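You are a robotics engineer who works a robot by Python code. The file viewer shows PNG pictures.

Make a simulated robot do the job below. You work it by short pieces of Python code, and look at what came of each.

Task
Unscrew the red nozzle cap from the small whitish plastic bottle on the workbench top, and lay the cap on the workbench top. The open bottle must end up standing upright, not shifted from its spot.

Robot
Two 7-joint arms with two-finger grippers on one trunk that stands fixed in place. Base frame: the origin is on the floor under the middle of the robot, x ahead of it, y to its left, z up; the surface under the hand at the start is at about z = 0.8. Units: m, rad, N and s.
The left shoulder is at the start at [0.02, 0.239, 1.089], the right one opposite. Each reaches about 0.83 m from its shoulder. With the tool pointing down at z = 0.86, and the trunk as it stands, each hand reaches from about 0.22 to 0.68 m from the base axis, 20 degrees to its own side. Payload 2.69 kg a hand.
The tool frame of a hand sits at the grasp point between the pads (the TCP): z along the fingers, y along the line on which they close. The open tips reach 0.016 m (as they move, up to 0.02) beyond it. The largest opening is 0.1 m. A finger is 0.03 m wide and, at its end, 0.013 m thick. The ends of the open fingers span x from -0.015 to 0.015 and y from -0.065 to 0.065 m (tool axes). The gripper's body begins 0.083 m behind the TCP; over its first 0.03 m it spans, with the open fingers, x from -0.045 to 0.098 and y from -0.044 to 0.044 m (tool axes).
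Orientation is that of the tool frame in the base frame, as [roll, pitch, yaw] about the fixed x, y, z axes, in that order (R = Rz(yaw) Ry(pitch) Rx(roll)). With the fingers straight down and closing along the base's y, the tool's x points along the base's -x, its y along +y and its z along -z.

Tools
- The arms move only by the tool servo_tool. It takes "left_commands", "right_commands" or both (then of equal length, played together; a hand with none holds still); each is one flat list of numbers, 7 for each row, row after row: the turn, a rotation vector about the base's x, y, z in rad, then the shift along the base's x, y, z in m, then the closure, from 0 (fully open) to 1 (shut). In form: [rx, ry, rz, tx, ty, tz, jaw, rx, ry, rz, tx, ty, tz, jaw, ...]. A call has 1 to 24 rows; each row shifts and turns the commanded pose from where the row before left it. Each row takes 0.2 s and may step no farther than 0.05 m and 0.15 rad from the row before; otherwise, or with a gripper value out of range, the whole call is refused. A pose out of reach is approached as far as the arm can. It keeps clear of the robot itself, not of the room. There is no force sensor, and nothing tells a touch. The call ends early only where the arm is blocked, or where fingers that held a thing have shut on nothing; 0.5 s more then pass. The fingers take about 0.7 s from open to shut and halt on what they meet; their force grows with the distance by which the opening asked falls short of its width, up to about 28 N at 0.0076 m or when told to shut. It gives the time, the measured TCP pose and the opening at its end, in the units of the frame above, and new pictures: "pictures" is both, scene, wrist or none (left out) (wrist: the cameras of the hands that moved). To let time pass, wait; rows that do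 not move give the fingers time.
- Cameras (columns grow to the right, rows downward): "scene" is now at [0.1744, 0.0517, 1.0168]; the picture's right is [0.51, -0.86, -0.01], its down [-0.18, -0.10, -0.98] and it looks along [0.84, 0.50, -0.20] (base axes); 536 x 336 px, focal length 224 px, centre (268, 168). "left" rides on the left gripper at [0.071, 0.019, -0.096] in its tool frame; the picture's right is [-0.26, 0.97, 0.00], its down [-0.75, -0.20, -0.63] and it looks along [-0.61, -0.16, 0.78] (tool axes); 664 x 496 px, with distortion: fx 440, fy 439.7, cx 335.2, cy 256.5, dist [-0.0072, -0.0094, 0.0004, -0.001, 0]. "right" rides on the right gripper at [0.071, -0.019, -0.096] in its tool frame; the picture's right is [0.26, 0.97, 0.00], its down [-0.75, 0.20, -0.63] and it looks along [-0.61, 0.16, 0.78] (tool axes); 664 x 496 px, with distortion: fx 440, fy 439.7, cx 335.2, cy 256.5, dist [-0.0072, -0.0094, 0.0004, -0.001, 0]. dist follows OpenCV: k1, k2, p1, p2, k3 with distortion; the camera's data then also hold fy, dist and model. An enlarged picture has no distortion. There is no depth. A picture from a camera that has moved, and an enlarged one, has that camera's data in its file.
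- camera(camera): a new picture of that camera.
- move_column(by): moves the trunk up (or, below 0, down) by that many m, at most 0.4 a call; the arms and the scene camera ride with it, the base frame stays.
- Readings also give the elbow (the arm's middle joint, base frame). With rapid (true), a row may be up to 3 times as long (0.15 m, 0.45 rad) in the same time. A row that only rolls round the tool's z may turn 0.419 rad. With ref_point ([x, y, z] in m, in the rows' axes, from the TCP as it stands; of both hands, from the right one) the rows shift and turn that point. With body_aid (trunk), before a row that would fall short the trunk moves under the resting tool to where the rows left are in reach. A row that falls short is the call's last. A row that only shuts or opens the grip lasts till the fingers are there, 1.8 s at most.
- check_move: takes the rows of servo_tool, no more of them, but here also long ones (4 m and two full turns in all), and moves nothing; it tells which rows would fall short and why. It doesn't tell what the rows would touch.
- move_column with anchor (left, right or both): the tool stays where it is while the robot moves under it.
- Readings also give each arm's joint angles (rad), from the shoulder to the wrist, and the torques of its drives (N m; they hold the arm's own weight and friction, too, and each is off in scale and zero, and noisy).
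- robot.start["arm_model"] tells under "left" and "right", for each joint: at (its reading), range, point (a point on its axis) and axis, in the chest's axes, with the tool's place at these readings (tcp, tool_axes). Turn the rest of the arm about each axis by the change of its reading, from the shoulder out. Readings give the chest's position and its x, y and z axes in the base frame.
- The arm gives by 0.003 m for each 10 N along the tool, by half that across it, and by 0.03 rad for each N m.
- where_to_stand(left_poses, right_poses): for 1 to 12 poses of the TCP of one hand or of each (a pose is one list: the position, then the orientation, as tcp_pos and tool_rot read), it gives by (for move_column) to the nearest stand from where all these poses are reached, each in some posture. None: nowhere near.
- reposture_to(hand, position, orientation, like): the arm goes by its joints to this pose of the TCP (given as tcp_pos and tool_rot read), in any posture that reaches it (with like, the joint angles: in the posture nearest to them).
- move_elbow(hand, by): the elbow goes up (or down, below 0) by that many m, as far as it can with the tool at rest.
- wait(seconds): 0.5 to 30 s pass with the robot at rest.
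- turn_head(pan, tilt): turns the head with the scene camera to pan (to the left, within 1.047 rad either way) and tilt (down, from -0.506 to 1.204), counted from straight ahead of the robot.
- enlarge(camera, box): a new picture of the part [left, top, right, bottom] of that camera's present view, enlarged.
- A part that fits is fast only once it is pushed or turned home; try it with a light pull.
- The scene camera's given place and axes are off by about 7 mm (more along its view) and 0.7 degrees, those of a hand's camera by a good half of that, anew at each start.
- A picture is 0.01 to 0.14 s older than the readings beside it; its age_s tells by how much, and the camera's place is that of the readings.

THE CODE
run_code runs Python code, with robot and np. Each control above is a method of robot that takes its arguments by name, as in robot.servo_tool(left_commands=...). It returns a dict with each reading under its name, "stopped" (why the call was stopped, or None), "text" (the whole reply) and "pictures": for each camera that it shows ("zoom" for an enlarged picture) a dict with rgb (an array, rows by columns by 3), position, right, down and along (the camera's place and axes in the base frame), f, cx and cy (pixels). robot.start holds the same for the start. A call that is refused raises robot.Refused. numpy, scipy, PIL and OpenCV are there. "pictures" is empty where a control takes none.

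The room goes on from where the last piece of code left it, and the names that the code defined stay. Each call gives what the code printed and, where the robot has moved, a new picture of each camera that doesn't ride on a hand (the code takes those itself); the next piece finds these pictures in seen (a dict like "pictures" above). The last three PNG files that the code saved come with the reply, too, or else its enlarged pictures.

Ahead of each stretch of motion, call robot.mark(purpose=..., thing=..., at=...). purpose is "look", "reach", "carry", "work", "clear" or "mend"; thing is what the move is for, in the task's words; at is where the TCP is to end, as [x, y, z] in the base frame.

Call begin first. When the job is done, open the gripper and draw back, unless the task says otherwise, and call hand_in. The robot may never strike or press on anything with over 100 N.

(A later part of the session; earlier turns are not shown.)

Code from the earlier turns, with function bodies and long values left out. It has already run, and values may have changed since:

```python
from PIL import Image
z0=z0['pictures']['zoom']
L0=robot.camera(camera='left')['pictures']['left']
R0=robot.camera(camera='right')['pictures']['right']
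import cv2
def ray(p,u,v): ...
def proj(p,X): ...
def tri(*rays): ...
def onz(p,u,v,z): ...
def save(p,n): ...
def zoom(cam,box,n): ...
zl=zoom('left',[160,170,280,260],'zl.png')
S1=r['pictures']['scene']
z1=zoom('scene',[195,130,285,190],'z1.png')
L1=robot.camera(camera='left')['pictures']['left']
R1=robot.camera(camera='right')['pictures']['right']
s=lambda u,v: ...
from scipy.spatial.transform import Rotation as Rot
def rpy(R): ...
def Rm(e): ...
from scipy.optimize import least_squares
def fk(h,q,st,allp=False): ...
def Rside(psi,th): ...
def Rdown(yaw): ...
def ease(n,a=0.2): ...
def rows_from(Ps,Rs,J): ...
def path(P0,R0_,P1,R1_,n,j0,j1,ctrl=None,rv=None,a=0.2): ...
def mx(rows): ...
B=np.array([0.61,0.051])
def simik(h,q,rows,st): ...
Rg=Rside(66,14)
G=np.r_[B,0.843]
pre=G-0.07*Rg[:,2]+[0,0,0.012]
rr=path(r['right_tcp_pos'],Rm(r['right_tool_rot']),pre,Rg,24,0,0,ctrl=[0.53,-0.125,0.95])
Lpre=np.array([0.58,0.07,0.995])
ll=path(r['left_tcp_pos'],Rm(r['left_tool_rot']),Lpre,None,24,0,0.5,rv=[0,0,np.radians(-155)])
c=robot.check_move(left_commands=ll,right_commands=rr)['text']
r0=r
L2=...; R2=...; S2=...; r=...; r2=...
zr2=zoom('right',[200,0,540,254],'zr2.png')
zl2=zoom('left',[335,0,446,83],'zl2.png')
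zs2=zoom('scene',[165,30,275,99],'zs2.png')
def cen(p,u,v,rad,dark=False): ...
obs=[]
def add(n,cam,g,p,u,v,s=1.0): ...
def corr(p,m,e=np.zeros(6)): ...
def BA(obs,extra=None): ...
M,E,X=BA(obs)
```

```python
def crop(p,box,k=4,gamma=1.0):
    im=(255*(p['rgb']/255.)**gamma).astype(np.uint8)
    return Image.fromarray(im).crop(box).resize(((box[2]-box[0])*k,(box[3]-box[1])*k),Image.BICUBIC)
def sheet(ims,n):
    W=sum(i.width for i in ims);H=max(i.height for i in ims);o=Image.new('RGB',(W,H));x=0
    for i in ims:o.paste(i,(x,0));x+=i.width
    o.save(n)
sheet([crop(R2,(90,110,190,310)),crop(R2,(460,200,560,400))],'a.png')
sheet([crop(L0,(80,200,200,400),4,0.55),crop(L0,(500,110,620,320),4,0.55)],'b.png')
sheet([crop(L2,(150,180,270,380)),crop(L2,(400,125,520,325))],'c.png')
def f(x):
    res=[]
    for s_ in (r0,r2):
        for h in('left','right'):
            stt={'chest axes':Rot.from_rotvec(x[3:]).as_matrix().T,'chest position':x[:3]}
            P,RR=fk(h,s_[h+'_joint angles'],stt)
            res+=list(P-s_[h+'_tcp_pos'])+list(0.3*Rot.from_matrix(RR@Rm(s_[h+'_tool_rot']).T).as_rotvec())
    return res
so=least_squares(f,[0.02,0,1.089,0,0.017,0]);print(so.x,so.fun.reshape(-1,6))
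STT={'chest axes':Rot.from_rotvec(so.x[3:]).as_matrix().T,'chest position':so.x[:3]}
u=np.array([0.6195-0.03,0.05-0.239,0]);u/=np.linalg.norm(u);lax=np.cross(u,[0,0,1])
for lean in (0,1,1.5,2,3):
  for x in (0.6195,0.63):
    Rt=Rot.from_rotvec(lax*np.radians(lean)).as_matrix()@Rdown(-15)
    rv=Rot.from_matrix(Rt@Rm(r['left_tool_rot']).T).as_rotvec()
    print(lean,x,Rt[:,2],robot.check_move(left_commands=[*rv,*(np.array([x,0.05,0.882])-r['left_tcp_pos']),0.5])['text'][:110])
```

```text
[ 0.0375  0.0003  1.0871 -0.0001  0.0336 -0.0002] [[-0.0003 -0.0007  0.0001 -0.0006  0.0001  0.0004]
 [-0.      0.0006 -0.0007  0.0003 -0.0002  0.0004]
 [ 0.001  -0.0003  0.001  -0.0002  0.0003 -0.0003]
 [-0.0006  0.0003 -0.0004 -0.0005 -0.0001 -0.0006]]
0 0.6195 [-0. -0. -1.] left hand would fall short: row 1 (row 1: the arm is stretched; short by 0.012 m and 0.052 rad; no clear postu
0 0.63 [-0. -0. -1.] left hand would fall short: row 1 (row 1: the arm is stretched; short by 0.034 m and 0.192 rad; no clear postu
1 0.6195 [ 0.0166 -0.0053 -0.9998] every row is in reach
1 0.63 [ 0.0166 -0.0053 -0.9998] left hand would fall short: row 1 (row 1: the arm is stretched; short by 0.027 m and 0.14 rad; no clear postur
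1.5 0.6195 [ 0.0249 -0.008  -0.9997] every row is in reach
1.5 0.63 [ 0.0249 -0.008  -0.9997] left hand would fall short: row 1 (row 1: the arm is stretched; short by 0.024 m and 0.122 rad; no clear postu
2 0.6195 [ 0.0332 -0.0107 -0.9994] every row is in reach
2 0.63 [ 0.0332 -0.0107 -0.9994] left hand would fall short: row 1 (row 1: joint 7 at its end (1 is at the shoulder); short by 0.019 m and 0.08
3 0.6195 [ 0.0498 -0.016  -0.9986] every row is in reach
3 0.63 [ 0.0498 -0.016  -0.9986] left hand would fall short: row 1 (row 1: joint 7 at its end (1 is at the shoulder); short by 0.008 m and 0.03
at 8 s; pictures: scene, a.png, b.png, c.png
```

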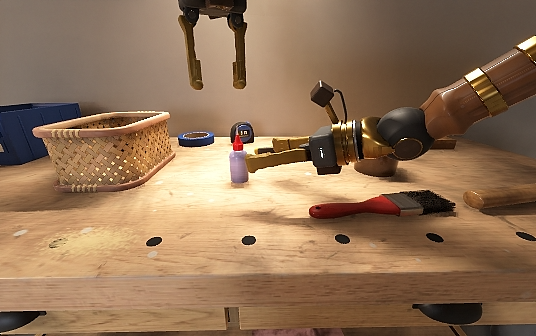

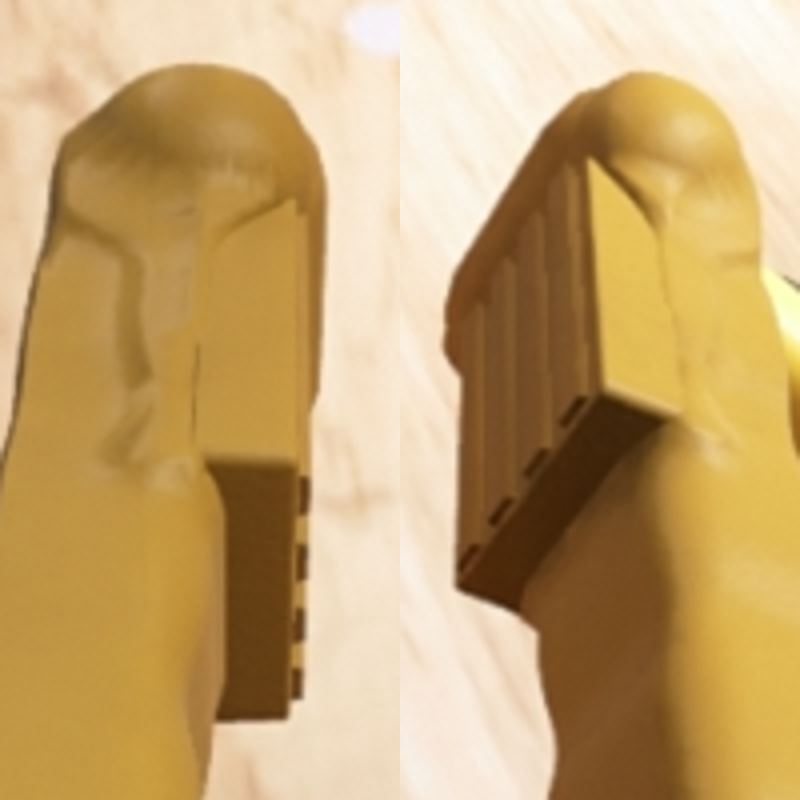

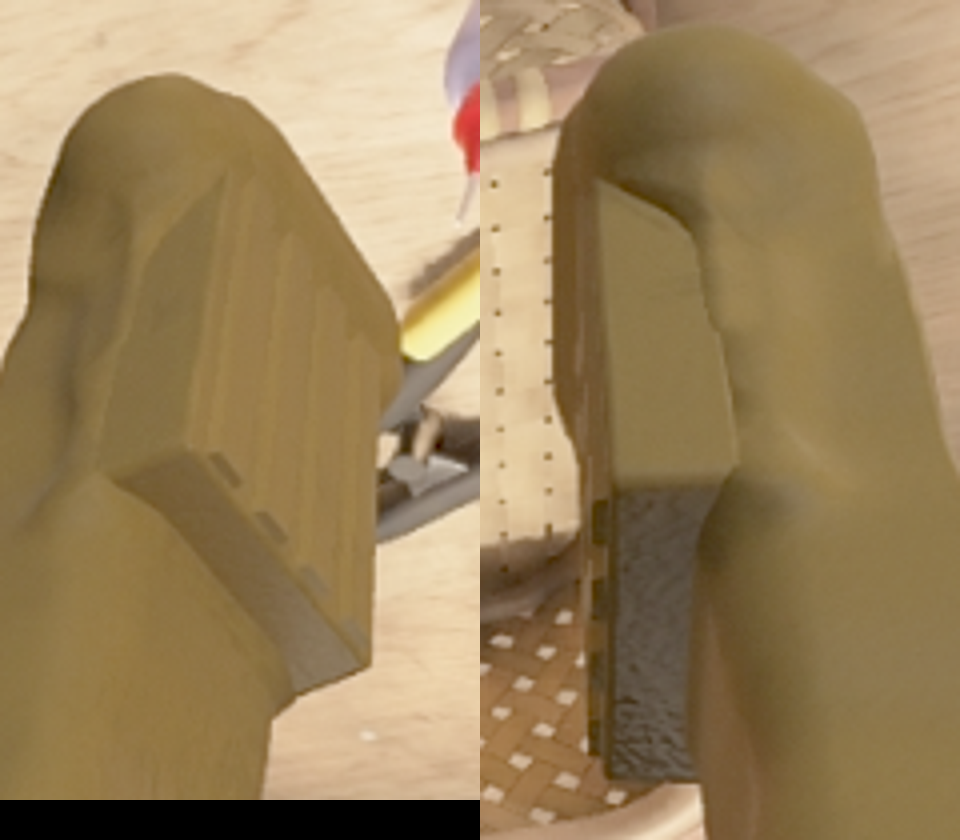

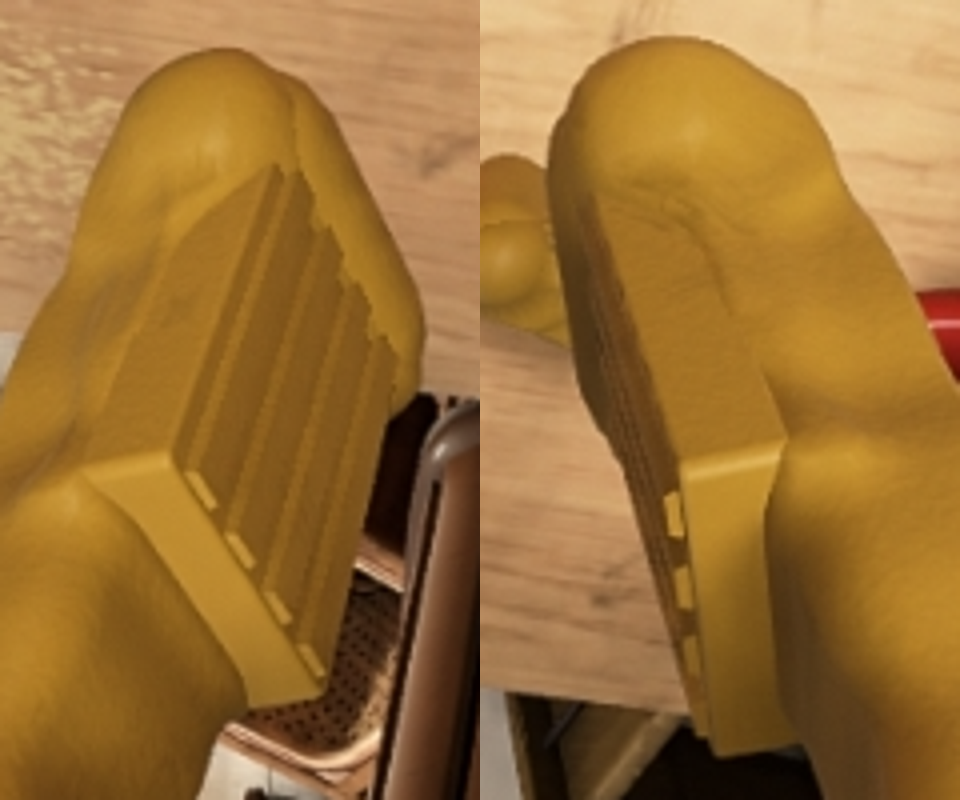

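```python
def toolcam(k):
    sg=1 if k=='L' else -1;c,s_=np.cos(np.radians(15)),np.sin(np.radians(15))
    rt=np.array([-sg*s_,c,0]);al=np.array([-0.6284*c,-sg*0.6284*s_,0.7779]);p=dict(L0)
    p.update(position=np.array([0.071,sg*0.019,-0.096]),right=rt,along=al,down=np.cross(al,rt));return p
TC={k:toolcam(k) for k in 'LR'}
def tcp_from_cam(p,k):
    A=np.c_[p['right'],p['down'],p['along']];T=np.c_[TC[k]['right'],TC[k]['down'],TC[k]['along']]
    R=Rot.from_matrix(A@T.T).as_matrix();return p['position']-R@TC[k]['position'],R
for p,k in((L0,'L'),(L1,'L'),(L2,'L'),(R0,'R'),(R1,'R'),(R2,'R')):
    P,R=tcp_from_cam(p,k);print(k,P,np.array(rpy(R)))
fing=[('R',0,1,-1,164,225.5),('R',0,-1,-1,162,289.5),('R',0,1,1,510.5,296.5),('R',0,-1,1,474.25,347),
('L',0,1,-1,127,312),('L',0,-1,-1,172.25,366.25),('L',0,1,1,533.5,231.75),('L',0,-1,1,531.75,304.75),
('L',1,1,-1,192.75,293.75),('L',1,-1,-1,230.5,353.75),('L',1,1,1,450.75,241.5),('L',1,-1,1,459,313.75)]
def BA(obs,slope=0.002):
    names=sorted({o[0] for o in obs});gs=sorted({(o[1],o[2]) for o in obs})
    X0=np.array([tri(*[ray(o[3],o[4],o[5]) for o in obs if o[0]==n])[0] for n in names])
    def un(x):
        F=x[:7];x=x[7:]
        M=dict(zip('LRS',x[:18].reshape(3,6)));E=dict(zip(gs,x[18:18+6*len(gs)].reshape(-1,6)));X=dict(zip(names,x[18+6*len(gs):].reshape(-1,3)));return M,E,X,F
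    def f(x):
        M,E,X,F=un(x);res=[]
        for n,cam,g,p,u,v,s in obs: res+=list((proj(corr(p,M[cam],E[cam,g]),X[n])-[u,v])/s)
        for k,o,sx,sy,u,v in fing: res+=list((proj(corr(TC[k],M[k]),[sx*F[0],sy*F[1+2*o],F[2+2*o]])-[u,v])/1.0)
        for k in 'LR': res+=list(M[k]/np.r_[.002,.002,.008,[.005]*3])
        res+=list(M['S']/np.r_[.008,.008,.02,[.015]*3])
        for k in gs: res+=list(E[k]/np.r_[[.0008]*3,[.002]*3])
        zs=np.array([X[n][2]-F[5:7]@X[n][:2] for n in names if len(n)==1 or n=='hole']);res+=list((zs-zs.mean())/0.0005)
        res+=list(F[5:7]/slope)
        res+=list((X['tip']-X['cone'])[:2]/0.0003)
        return np.array(res)
    so=least_squares(f,np.r_[.013,.045,-.02,.025,-.02,0,0,np.zeros(18+6*len(gs)),X0.ravel()],x_scale=0.003)
    sd=un(np.sqrt(np.diag(np.linalg.inv(so.jac.T@so.jac))))
    print('cost',so.cost,'n',len(so.fun)-len(so.x),'sd tip',sd[2]['tip'],'sdF',sd[3]);return un(so.x)
M,E,X,F=BA(obs,0.05);print(F,X['tip'],X['c'])
M,E,X,F=BA(obs);print(F)
for d in (M,X):
    for k,v in d.items(): print(k,v)
B=X['tip'][:2].copy()
def overlay(p,cp,B,prof,n=None):
    im=p['rgb'].copy()
    for z,rad in prof:
        pts=np.array([proj(cp,[B[0]+rad*np.cos(a),B[1]+rad*np.sin(a),z]) for a in np.linspace(0,2*np.pi,60)])
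        cv2.polylines(im,[np.round((pts-.5)*16).astype(np.int32)],True,(0,255,0),1,cv2.LINE_AA,4)
    if n: Image.fromarray(im).save(n)
    return Image.fromarray(im)
cp=corr(zr2,M['R'],E['R',2])
def fitcirc(cp,B,pts,z0_,r0_):
    so=least_squares(lambda x:[np.linalg.norm(onz(cp,u,v,x[0])[:2]-B)-x[1] for u,v in pts],[z0_,r0_]);return so.x
a=fitcirc(cp,B,[(301,177),(312,200),(340,216),(370,221),(392,213),(397,198),(312,161)],0.877,0.01)
b=fitcirc(cp,B,[(285,228),(295,248),(318,264),(345,270),(368,264)],0.865,0.01)
c=fitcirc(cp,B,[(190,432),(205,464),(235,484),(265,489),(295,481)],0.80,0.018)
print(a,b,c)
overlay(zr2,cp,B,[a,b,c,(0.85,c[1]),(0.83,c[1])],'o.png')
```

```text
L [0.4655 0.2286 1.1479] [-3.1413 -0.0003  3.1412]
L [0.4655 0.2282 1.1476] [ 3.1414 -0.0006 -3.1416]
L [0.5783 0.0694 0.9981] [-3.138   0.0032  0.4326]
R [ 0.488  -0.1567  1.073 ] [-3.1407  0.0005 -3.1414]
R [ 0.487  -0.1574  1.0721] [ 3.1407 -0.0021 -3.1409]
R [ 0.5809 -0.0104  0.8707] [ 3.1346 -1.3241  1.1622]
cost 7.5041633376452 n 61 sd tip [0.0007 0.0007 0.0011] sdF [0.0002 0.0005 0.0011 0.0003 0.0011 0.005  0.0074]
[ 0.0102  0.0429 -0.0216  0.0276 -0.0202 -0.0035 -0.0005] [0.6193 0.0498 0.9124] [0.5369 0.0901 0.8009]
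cost 7.777518329208961 n 61 sd tip [0.0006 0.0007 0.0011] sdF [0.0001 0.0005 0.0011 0.0003 0.0011 0.0018 0.0019]
[ 0.0102  0.0428 -0.0216  0.0276 -0.0202 -0.0006 -0.0002]
L [ 0.0016 -0.0011  0.0085 -0.0024 -0.0009 -0.0037]
R [-0.0009  0.001  -0.007  -0.0006  0.002  -0.0009]
S [ 0.0016  0.004   0.0145 -0.0076  0.0119  0.0091]
a [0.6108 0.2099 0.8007]
b [0.5614 0.1336 0.8007]
c [0.5369 0.0901 0.8008]
cone [0.6193 0.0499 0.8947]
d [0.5071 0.1723 0.8008]
e [0.843  0.1667 0.8005]
hole [0.4332 0.02   0.801 ]
tip [0.6192 0.0498 0.9124]
[0.877 0.01 ] [0.8651 0.0098] [0.7998 0.017 ]
at 8 s; pictures: o.png
```

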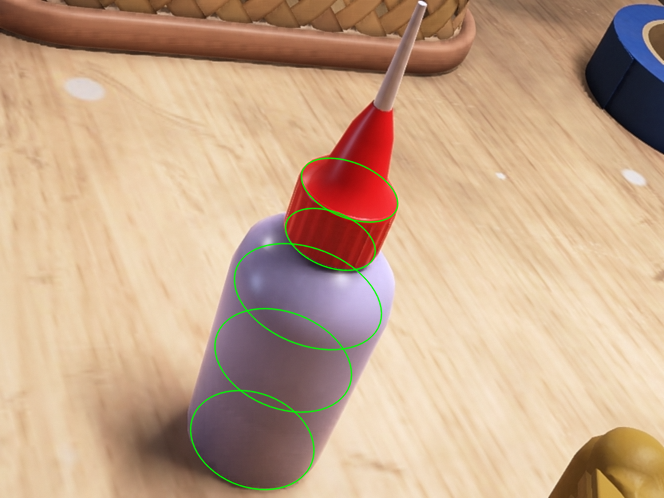

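```python
zg=zoom('scene',[240,70,440,195],'zg.png')
cs=corr(zg,M['S']);P,R=tcp_from_cam(R2,'R')
im=cv2.resize(zg['rgb'],None,fx=2,fy=2,interpolation=cv2.INTER_CUBIC)
for zz in np.arange(-0.22,0.021,0.02):
    for xx in np.arange(-0.06,0.121,0.02):
        u,v=proj(cs,P+R@[xx,0,zz])*2
        cv2.circle(im,(int(u),int(v)),2,(255,0,0) if abs(xx)<1e-6 or abs(zz+0.1)<1e-6 or abs(zz)<1e-6 else (0,255,0),-1)
Image.fromarray(im).save('zg.png')
zh=zoom('scene',[140,0,290,94],'zh.png')
cs=corr(zh,M['S']);P,R=tcp_from_cam(L2,'L')
im=cv2.resize((255*(zh['rgb']/255.)**0.6).astype(np.uint8),None,fx=2,fy=2,interpolation=cv2.INTER_CUBIC)
for zz in np.arange(-0.1,0.021,0.01):
    for yy in np.arange(-0.05,0.051,0.01):
        u,v=proj(cs,P+R@[0,yy,zz])*2
        cv2.circle(im,(int(u),int(v)),2,(255,0,0) if abs(yy)<1e-6 or abs(zz)<1e-6 else (0,255,0),-1)
Image.fromarray(im).save('zh.png')
```

```text
at 8 s; pictures: zg.png, zh.png
```

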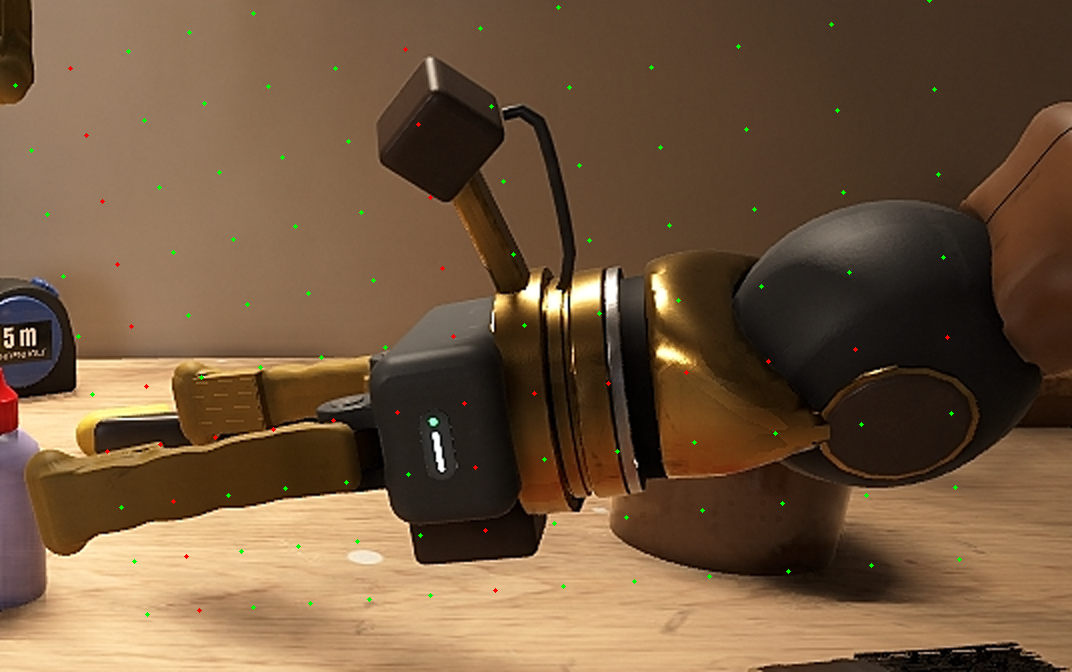

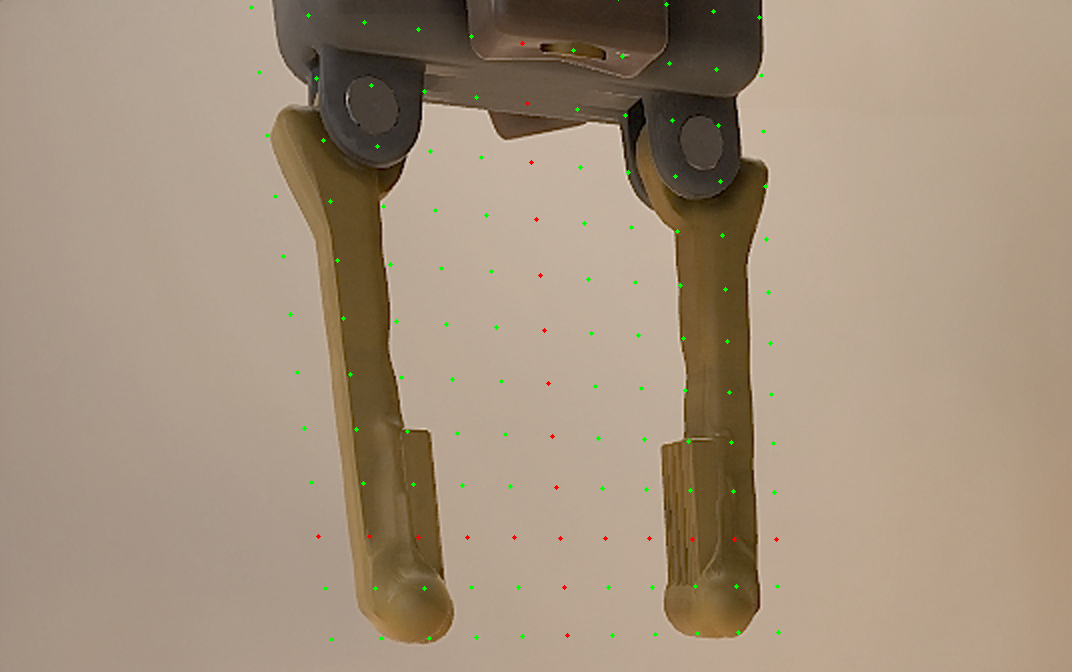

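```python
def est(r,h):
    Ps=[np.array(r[h+'_tcp_pos'])];Rs=[Rm(r[h+'_tool_rot'])]
    if h in r['pictures']:
        P,R=tcp_from_cam(r['pictures'][h],h[0].upper());Ps.append(P);Rs.append(R)
    stt=dict(STT);stt['chest position']=STT['chest position']+np.array(r['chest position'])-r2['chest position']
    P,R=fk(h,r[h+'_joint angles'],stt);Ps.append(P);Rs.append(R)
    return np.mean(Ps,0),Rot.from_matrix(Rs).mean().as_matrix()
PL,RL=est(r,'left');PR,RR=est(r,'right');print(PL,PR)
G=np.r_[B,0.8345];C=np.r_[B,0.886]
LEAN=Rot.from_rotvec(lax*np.radians(1.5)).as_matrix()
RC=LEAN@Rdown(-10);C[:2]-=0.012*RC[:2,2]
n=12
rr=path(PR,RR,G,Rg,n,0,0.35,a=0.35)
ll=path(PL,RL,C,RC,n,0.5,0.58,ctrl=[0.615,0.05,0.965],a=0.35)
c=robot.check_move(left_commands=ll,right_commands=rr)['text'];print(c,mx(ll),mx(rr))
ax=-RC[:,2]
print(robot.check_move(left_commands=ll+[*(ax*0.5),0,0,0,0.58]*12)['text'])
if c.startswith('every'):
    robot.mark(purpose='reach',thing='small whitish plastic bottle and its red nozzle cap',at=G.tolist())
    r=robot.servo_tool(left_commands=ll,right_commands=rr,pictures='both');print(r['text'])
    r3=r;L3,R3,S3=[r['pictures'][k] for k in('left','right','scene')]
    save(L3,'L3.png');save(R3,'R3.png');zs3=zoom('scene',[175,105,335,205],'zs3.png')
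    print(est(r,'left'),C,est(r,'right'),G)
```

```text
[0.5775 0.0696 0.9968] [ 0.5809 -0.0104  0.8702]
every row is in reach (np.float64(0.06738274833355258), np.float64(0.015177514046757748)) (np.float64(0.0006242850427868712), np.float64(0.00885424787080005))
every row is in reach
clock: 10.7
left_tcp_pos: [0.6201, 0.0502, 0.8835]
left_tool_rot: [3.134, -0.011, -0.17]
left_opening: 0.0413
left_joint angles: [1.824, -0.127, 0.705, 0.611, -0.674, -1.311, -2.803]
left_joint torques: [19.1, 0.62, 3.55, -5.59, -0.1, -0.01, 0.19]
left_elbow: [0.3333, 0.1793, 1.147]
right_tcp_pos: [0.6183, 0.0496, 0.8378]
right_tool_rot: [-3.133, -1.321, 1.142]
right_opening: 0.0653
right_joint angles: [1.587, 0.227, 0.822, 1.187, 1.264, -0.513, 0.499]
right_joint torques: [19.49, 0.26, 5.07, -1.15, 0.34, -0.89, -0.15]
right_elbow: [0.3386, -0.2901, 1.0714]
left joints allow a turn about the tool's z of: [0.0, -5.934]
right joints allow a turn about the tool's z of: [2.443, -4.887]
trunk travel left (down, up): [-0.315, 0.375]
chest position: [0.0185, -0.0, 1.089]
chest axes: [[0.9998, 0.0, -0.0174], [0.0, 1.0, 0.0], [0.0174, 0.0, 0.9998]]
head pan, tilt: [0.0, 0.349]
(array([0.6203, 0.0501, 0.8841]), array([[ 0.9856, -0.1689,  0.0086],
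       [-0.1689, -0.9856, -0.0089],
       [ 0.01  ,  0.0074, -0.9999]])) [0.6189 0.0499 0.886 ] (array([0.6177, 0.0489, 0.8371]), array([[ 0.1029,  0.9121,  0.3968],
       [ 0.2242, -0.4099,  0.8841],
       [ 0.9691, -0.002 , -0.2467]])) [0.6192 0.0498 0.8345]
at 11 s; pictures: scene, L3.png, R3.png, zs3.png
```

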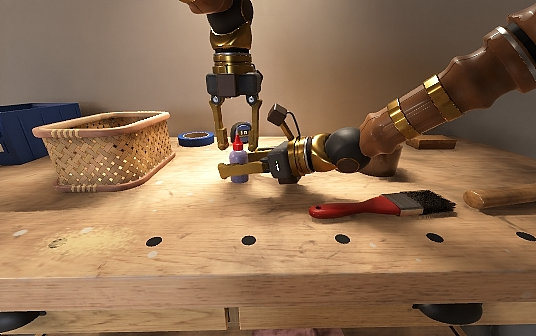

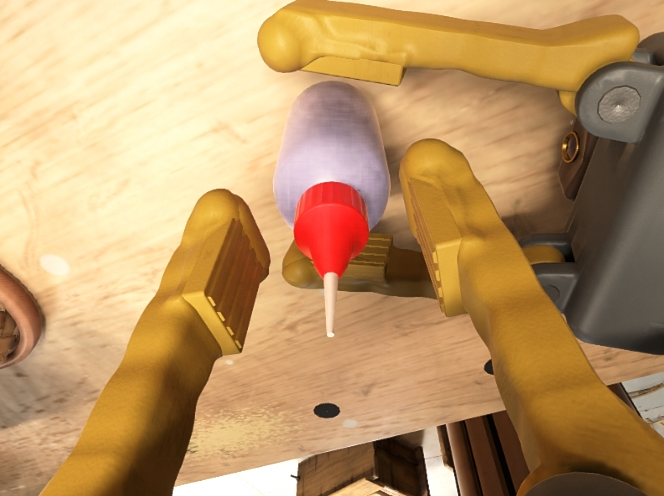

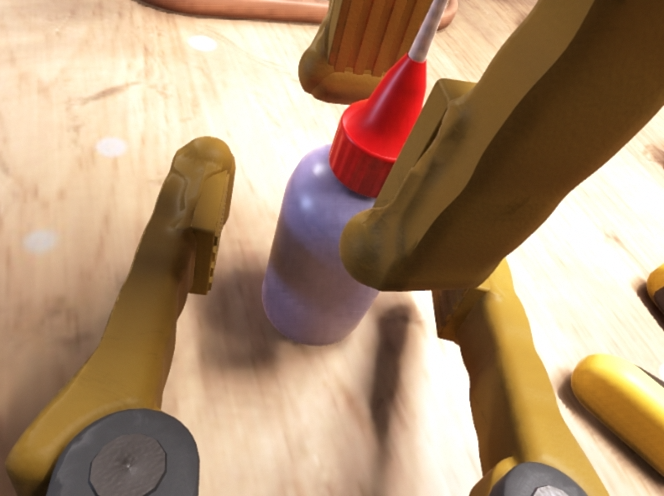

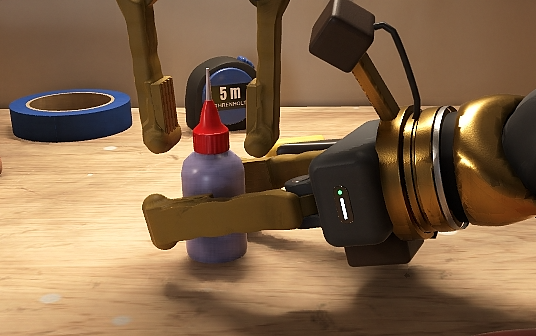

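```python
zl3=zoom('left',[200,160,460,354],'zl3.png');zr3=zoom('right',[230,0,530,224],'zr3.png')
prof=[(0.877,0.0102),(0.865,0.0102),(0.8947,0.0018),(0.9124,0.0007),(0.8005,0.017)]
overlay(zl3,corr(zl3,M['L']),B,prof,'zl3.png');overlay(zr3,corr(zr3,M['R']),B,prof,'zr3.png')
for p,k in((L3,'L'),(R3,'R')):
    P,R=tcp_from_cam(p,k);print(k,P,R[:,2],[R.T@(np.r_[B,z]-P) for z in (0.837,0.865,0.877)])
zs3b=zoom('scene',[193,120,283,180],'zs3.png')
```

```text
L [0.6203 0.0501 0.8843] [ 0.0069 -0.0088 -0.9999] [array([-0.0014,  0.0002,  0.0473]), array([-0.0012,  0.0004,  0.0193]), array([-0.0011,  0.0005,  0.0073])]
R [0.6166 0.0482 0.8367] [ 0.3972  0.8836 -0.2478] [array([0.001 , 0.0017, 0.0024]), array([ 0.0281,  0.0016, -0.0046]), array([ 0.0397,  0.0016, -0.0076])]
at 11 s; pictures: zl3.png, zr3.png, zs3.png
```

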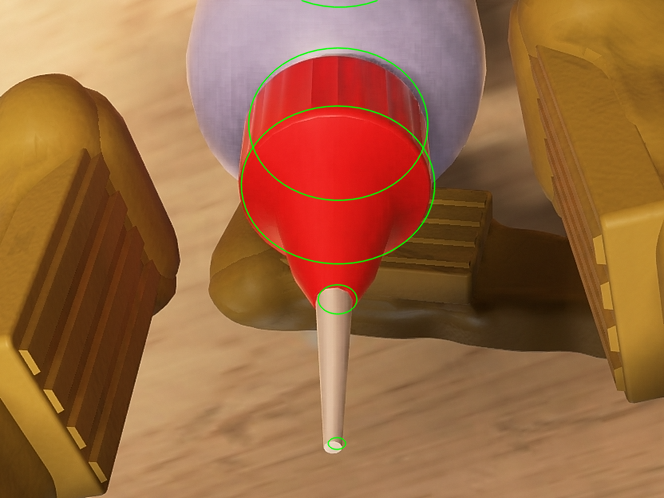

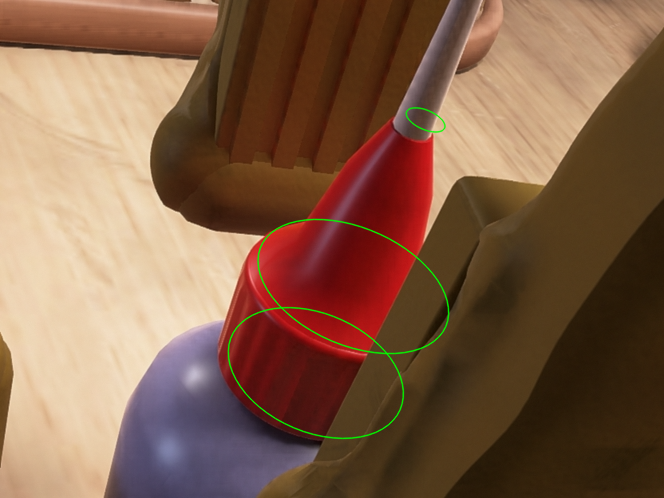

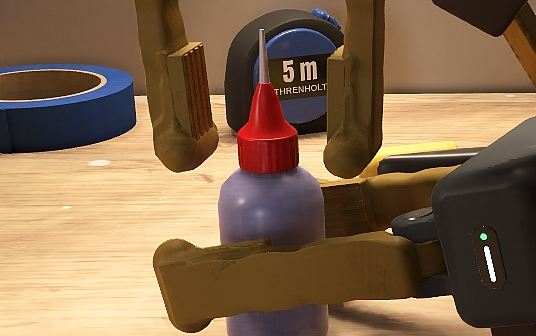

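```python
rr=[0,0,0,0.0005,0,-0.002,0.5, 0,0,0,0,0,0,0.6, 0,0,0,0,0,0,0.67, 0,0,0,0,0,0,0.74, 0,0,0,0,0,0,0.74, 0,0,0,0,0,0,0.74]
ll=[0,0,0,-0.0018,0,0.0003,0.58, 0,0,0,0,0,0,0.64, 0,0,0,0,0,0,0.70, 0,0,0,0,0,0,0.75, 0,0,0,0,0,0,0.82, 0,0,0,0,0,0,0.88]
robot.mark(purpose='reach',thing='small whitish plastic bottle and its red nozzle cap',at=C.tolist())
r=robot.servo_tool(left_commands=ll,right_commands=rr,pictures='both');print(r['text'])
r4=r;L4,R4,S4=[r['pictures'][k] for k in('left','right','scene')]
save(L4,'L4.png');save(R4,'R4.png');zs4=zoom('scene',[180,115,300,192],'zs4.png')
print(est(r,'left'),est(r,'right'))
```

```text
clock: 13.9
left_tcp_pos: [0.6186, 0.0512, 0.8834]
left_tool_rot: [3.135, -0.012, -0.172]
left_opening: 0.0201
left_joint angles: [1.841, -0.117, 0.703, 0.656, -0.675, -1.29, -2.789]
left_joint torques: [19.19, 1.04, 3.8, -5.87, -0.14, -0.11, 0.03]
left_elbow: [0.33, 0.1809, 1.153]
right_tcp_pos: [0.62, 0.0493, 0.8331]
right_tool_rot: [-3.116, -1.325, 1.128]
right_opening: 0.0311
right_joint angles: [1.578, 0.218, 0.817, 1.166, 1.255, -0.527, 0.517]
right_joint torques: [20.06, -0.51, 4.35, -1.33, 0.21, -1.0, -0.08]
right_elbow: [0.3434, -0.286, 1.0693]
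left joints allow a turn about the tool's z of: [0.175, -5.934]
right joints allow a turn about the tool's z of: [2.443, -4.887]
trunk travel left (down, up): [-0.315, 0.375]
chest position: [0.0186, -0.0, 1.0889]
chest axes: [[0.9998, 0.0, -0.0175], [0.0, 1.0, 0.0], [0.0175, 0.0, 0.9998]]
head pan, tilt: [0.0, 0.349]
(array([0.6178, 0.0504, 0.884 ]), array([[ 0.9852, -0.1712,  0.0104],
       [-0.1712, -0.9852, -0.0073],
       [ 0.0115,  0.0054, -0.9999]])) (array([0.6194, 0.0491, 0.8336]), array([[ 0.1052,  0.9128,  0.3947],
       [ 0.2191, -0.4084,  0.8861],
       [ 0.97  , -0.0067, -0.2429]]))
at 14 s; pictures: scene, L4.png, R4.png, zs4.png
```

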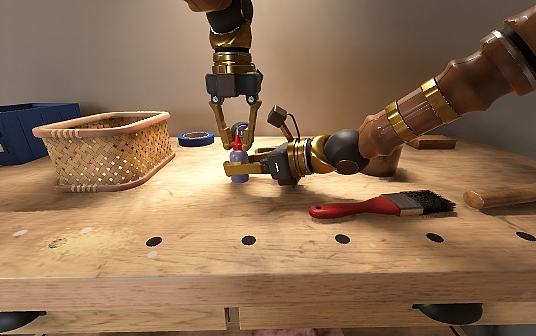

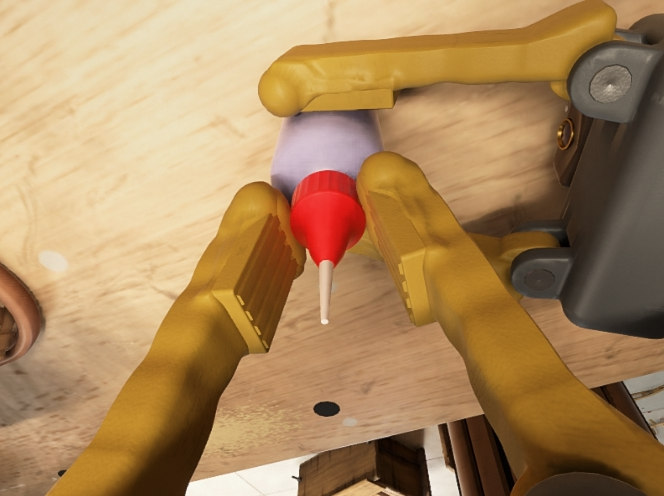

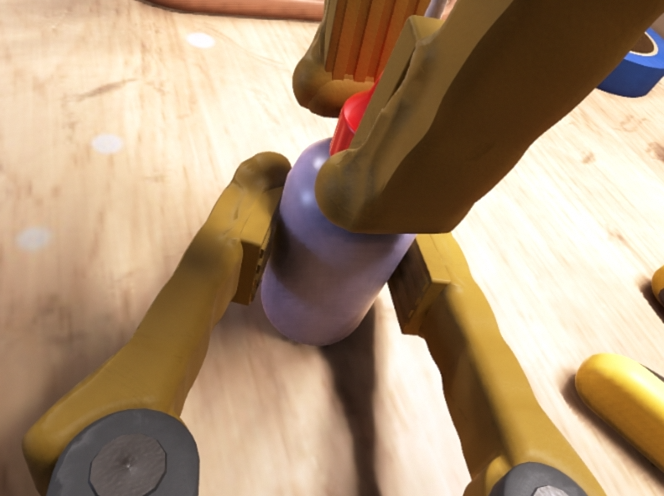

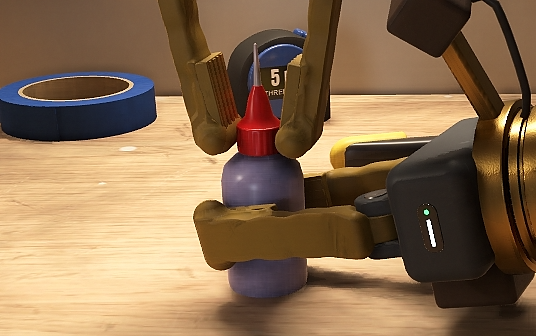

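```python
zr4=zoom('right',[230,120,490,360],'zr4.png')
ax=np.array([-0.015,0.007,1]);ax/=np.linalg.norm(ax)
s=np.diff(ease(16,0.25))
ll=[float(x) for d in s for x in (*(ax*np.pi*d),0,0,0.0012*d,0.89)]
rr=[0,0,0,0,0,0,0.78]*16
c=robot.check_move(left_commands=ll,right_commands=rr)['text'];print(c,mx(ll))
robot.mark(purpose='work',thing='red nozzle cap',at=[0.618,0.050,0.885])
r=robot.servo_tool(left_commands=ll,right_commands=rr,pictures='both');print(r['text'])
r5=r;L5,R5,S5=[r['pictures'][k] for k in('left','right','scene')]
zr5=zoom('right',[230,120,490,360],'zr5.png')
sheet([Image.fromarray(p['rgb']) for p in (L5,R5)],'a.png');sheet([Image.fromarray(p['rgb']) for p in (zr4,zr5)],'b.png');zs5=zoom('scene',[180,115,300,192],'zs5.png')
print(est(r,'left'),est(r,'right'))
```

```text
every row is in reach (np.float64(0.23890438430340663), np.float64(9.125475285171114e-05))
clock: 18.1
left_tcp_pos: [0.6193, 0.0509, 0.8872]
left_tool_rot: [-3.139, -0.013, 2.975]
left_opening: 0.0226
left_joint angles: [1.833, -0.166, 0.592, 0.567, -0.543, -1.335, 0.295]
left_joint torques: [18.73, 0.84, 3.03, -6.41, -0.08, -0.08, 0.11]
left_elbow: [0.3313, 0.17, 1.1473]
right_tcp_pos: [0.6201, 0.049, 0.8334]
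right_tool_rot: [-3.127, -1.325, 1.136]
right_opening: 0.0309
right_joint angles: [1.581, 0.218, 0.813, 1.168, 1.253, -0.527, 0.518]
right_joint torques: [19.69, 0.45, 5.31, -1.3, 0.39, -1.07, -0.11]
right_elbow: [0.3415, -0.288, 1.0709]
left joints allow a turn about the tool's z of: [3.142, -2.793]
right joints allow a turn about the tool's z of: [2.443, -4.887]
trunk travel left (down, up): [-0.315, 0.375]
chest position: [0.0186, -0.0001, 1.0887]
chest axes: [[0.9998, 0.0, -0.0175], [0.0, 1.0, 0.0], [0.0175, 0.0, 0.9998]]
head pan, tilt: [0.0, 0.349]
(array([0.6195, 0.0508, 0.8872]), array([[-0.986 ,  0.1664, -0.0121],
       [ 0.1665,  0.986 , -0.0016],
       [ 0.0116, -0.0036, -0.9999]])) (array([0.6193, 0.0487, 0.8336]), array([[ 0.1035,  0.913 ,  0.3946],
       [ 0.2216, -0.4079,  0.8857],
       [ 0.9696, -0.0043, -0.2446]]))
at 18 s; pictures: scene, a.png, b.png, zs5.png
```

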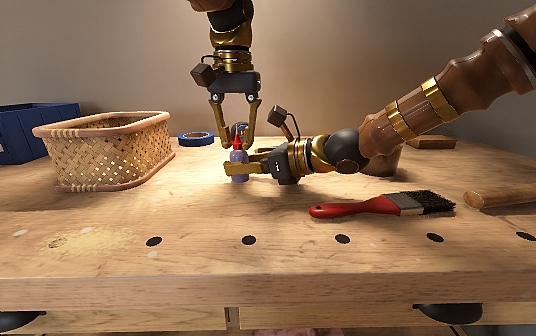

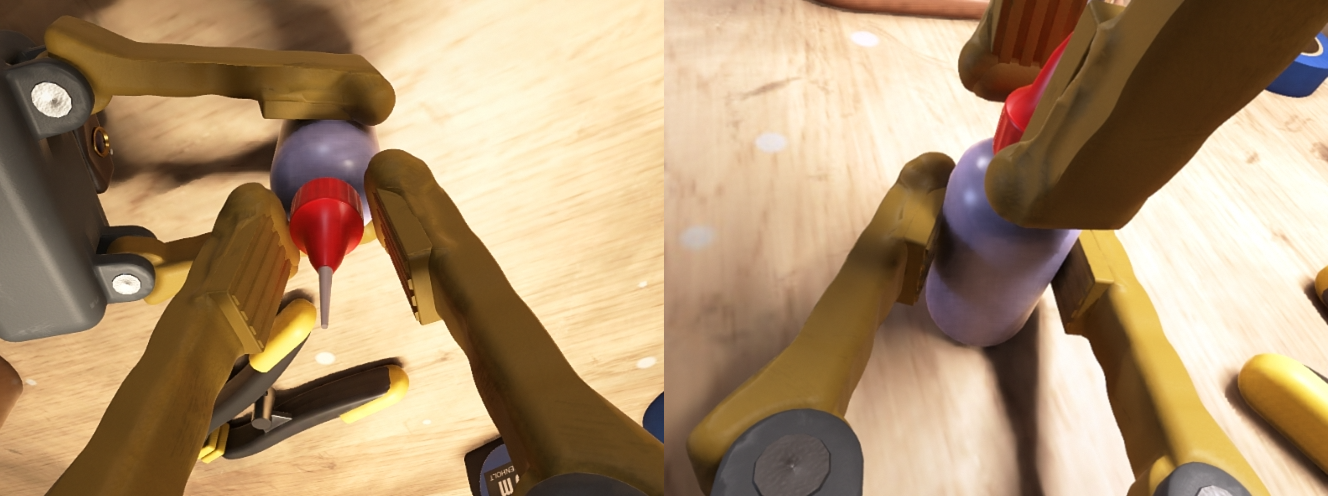

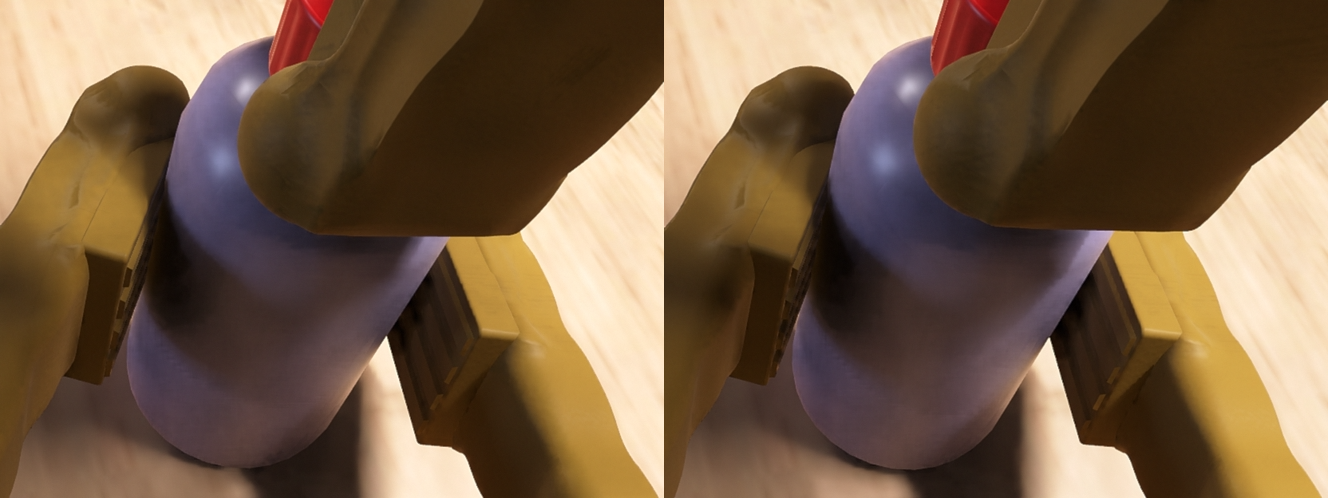

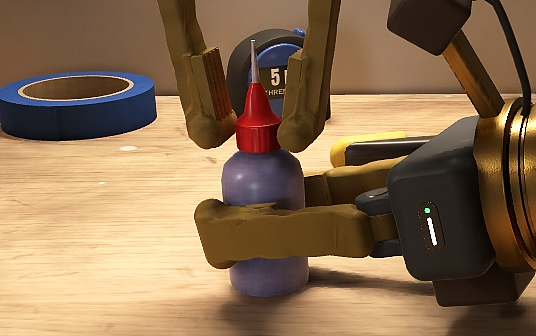

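```python
zl5=zoom('left',[230,140,430,290],'zl5.png')
sheet([crop(L4,(250,130,410,340)),crop(L5,(250,130,410,340))],'a.png')
zs5b=zoom('scene',[193,120,283,180],'zs5b.png')
sheet([crop(zs3b,(170,10,370,230),3),crop(zs5b,(170,10,370,230),3)],'zs5b.png')
```

```text
at 18 s; pictures: zl5.png, a.png, zs5b.png
```

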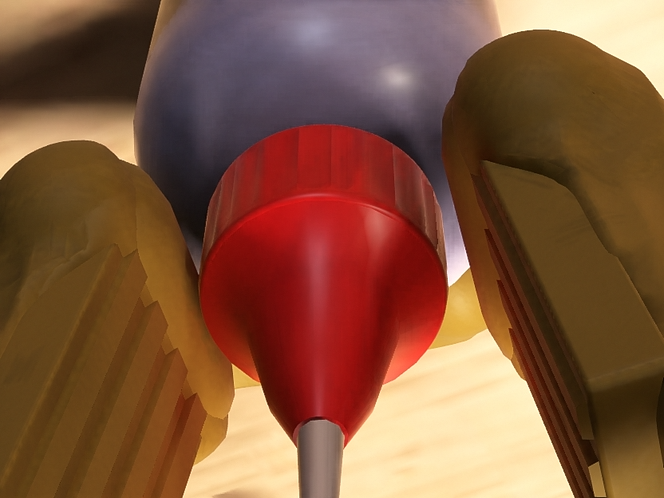

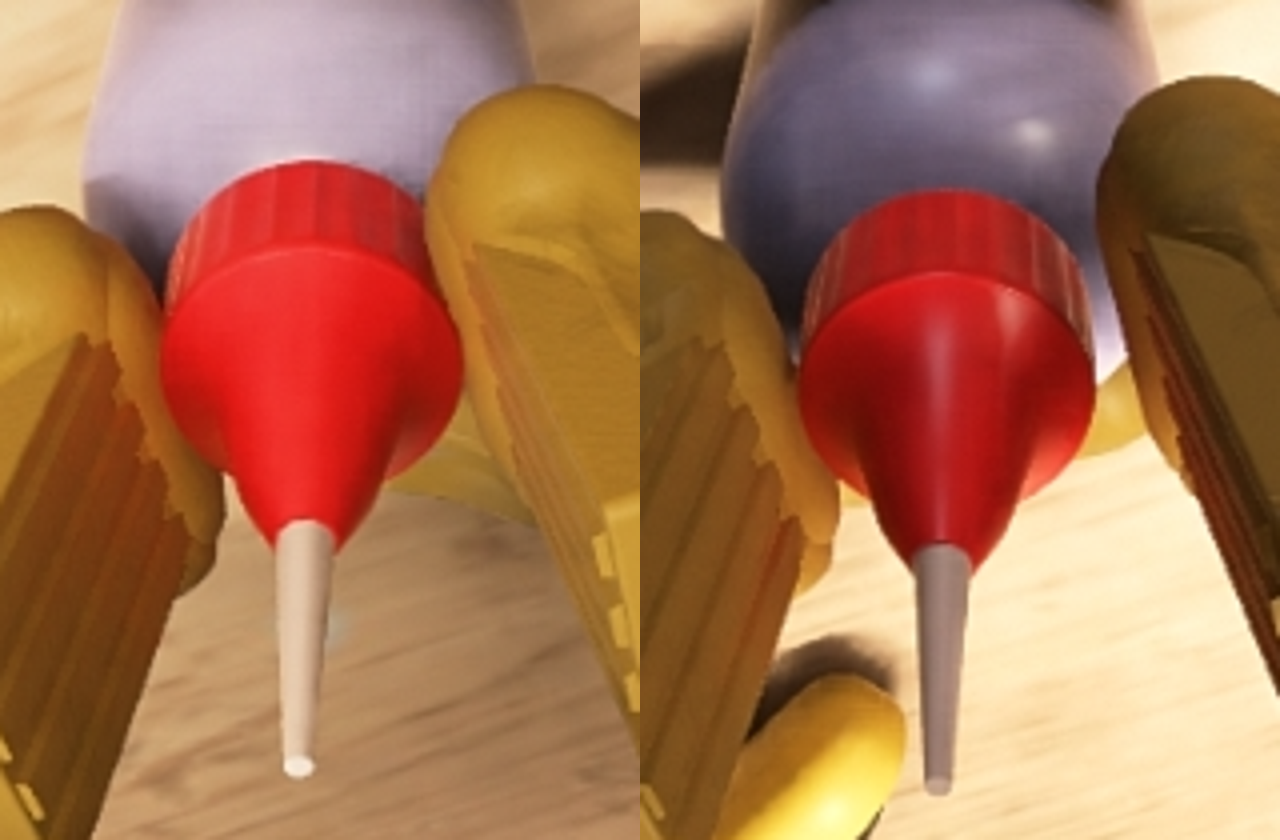

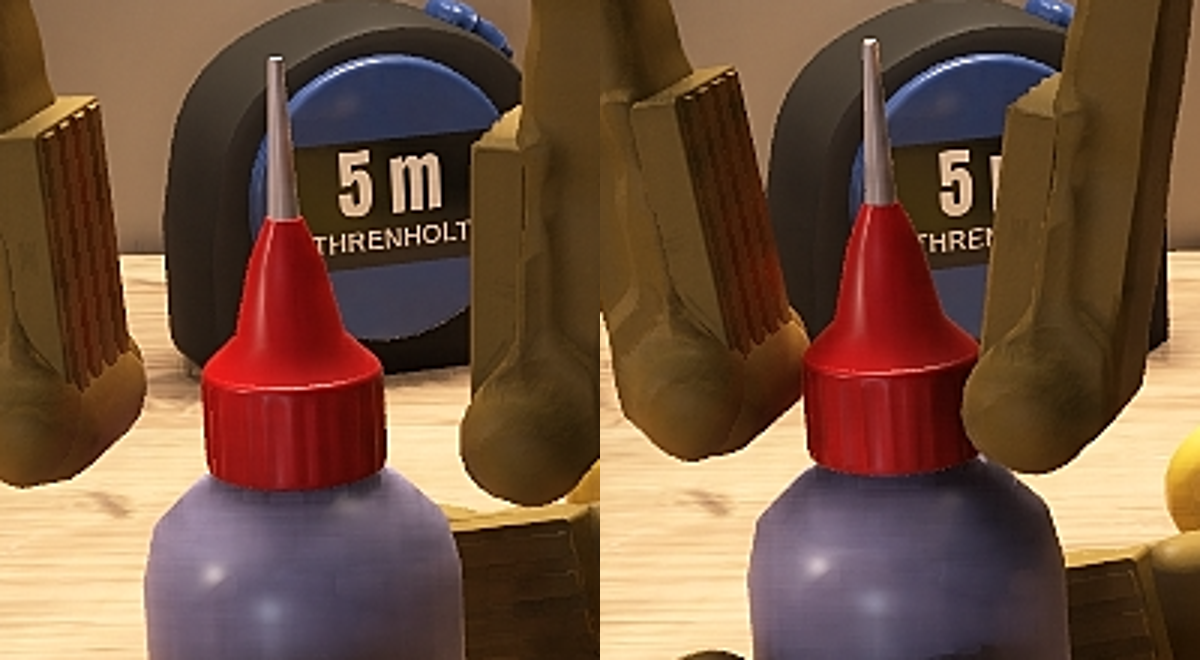

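```python
s=np.diff(ease(14,0.25))
ll=[float(x) for d in s for x in (*(ax*2.68*d),-0.0008*d,0,0.0005*d,0.89)]
c=robot.check_move(left_commands=ll)['text'];print(c,mx(ll))
if c.startswith('every'):
    robot.mark(purpose='work',thing='red nozzle cap',at=[0.6187,0.050,0.8875])
    r=robot.servo_tool(left_commands=ll,pictures='both');print(r['text'])
    r6=r;L6,S6=[r['pictures'][k] for k in('left','scene')];R6=robot.camera(camera='right')['pictures']['right']
    zl6=zoom('left',[230,140,430,290],'zl6.png');zs6=zoom('scene',[193,120,283,180],'zs6.png');zs6w=zoom('scene',[180,115,300,192],'zs6w.png')
    sheet([Image.fromarray(p['rgb']) for p in (zl6,R6)],'a.png')
    sheet([crop(p,(170,0,370,230),2) for p in (zs3b,zs5b,zs6)],'b.png')
    print(est(r,'left'),est(r,'right'))
```

```text
every row is in reach (np.float64(0.23362391033623914), np.float64(8.223893888467776e-05))
clock: 21.6
left_tcp_pos: [0.6179, 0.0494, 0.8869]
left_tool_rot: [3.135, -0.017, -0.636]
left_opening: 0.0198
left_joint angles: [1.899, -0.218, 0.349, 0.642, -0.272, -1.243, 2.908]
left_joint torques: [18.38, 1.92, 0.94, -5.67, -0.37, -0.43, 0.18]
left_elbow: [0.3255, 0.161, 1.162]
right_tcp_pos: [0.6177, 0.0503, 0.8334]
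right_tool_rot: [-3.134, -1.326, 1.147]
right_opening: 0.0309
right_joint angles: [1.58, 0.216, 0.815, 1.166, 1.253, -0.527, 0.515]
right_joint torques: [20.35, 2.41, 5.2, -2.7, 0.65, -0.94, -0.04]
right_elbow: [0.3418, -0.2869, 1.0698]
left joints allow a turn about the tool's z of: [5.934, -0.175]
trunk travel left (down, up): [-0.315, 0.375]
chest position: [0.0185, -0.0, 1.0886]
chest axes: [[0.9998, 0.0, -0.0174], [0.0, 1.0, 0.0], [0.0174, 0.0, 0.9998]]
head pan, tilt: [0.0, 0.349]
(array([0.6184, 0.0498, 0.8876]), array([[ 0.8052, -0.5929,  0.0089],
       [-0.5928, -0.8052, -0.0131],
       [ 0.0149,  0.0052, -0.9999]])) (array([0.6186, 0.0502, 0.8337]), array([[ 0.0989,  0.9143,  0.3929],
       [ 0.2213, -0.4051,  0.8871],
       [ 0.9702, -0.0008, -0.2424]]))
at 22 s; pictures: scene, zs6w.png, a.png, b.png
```

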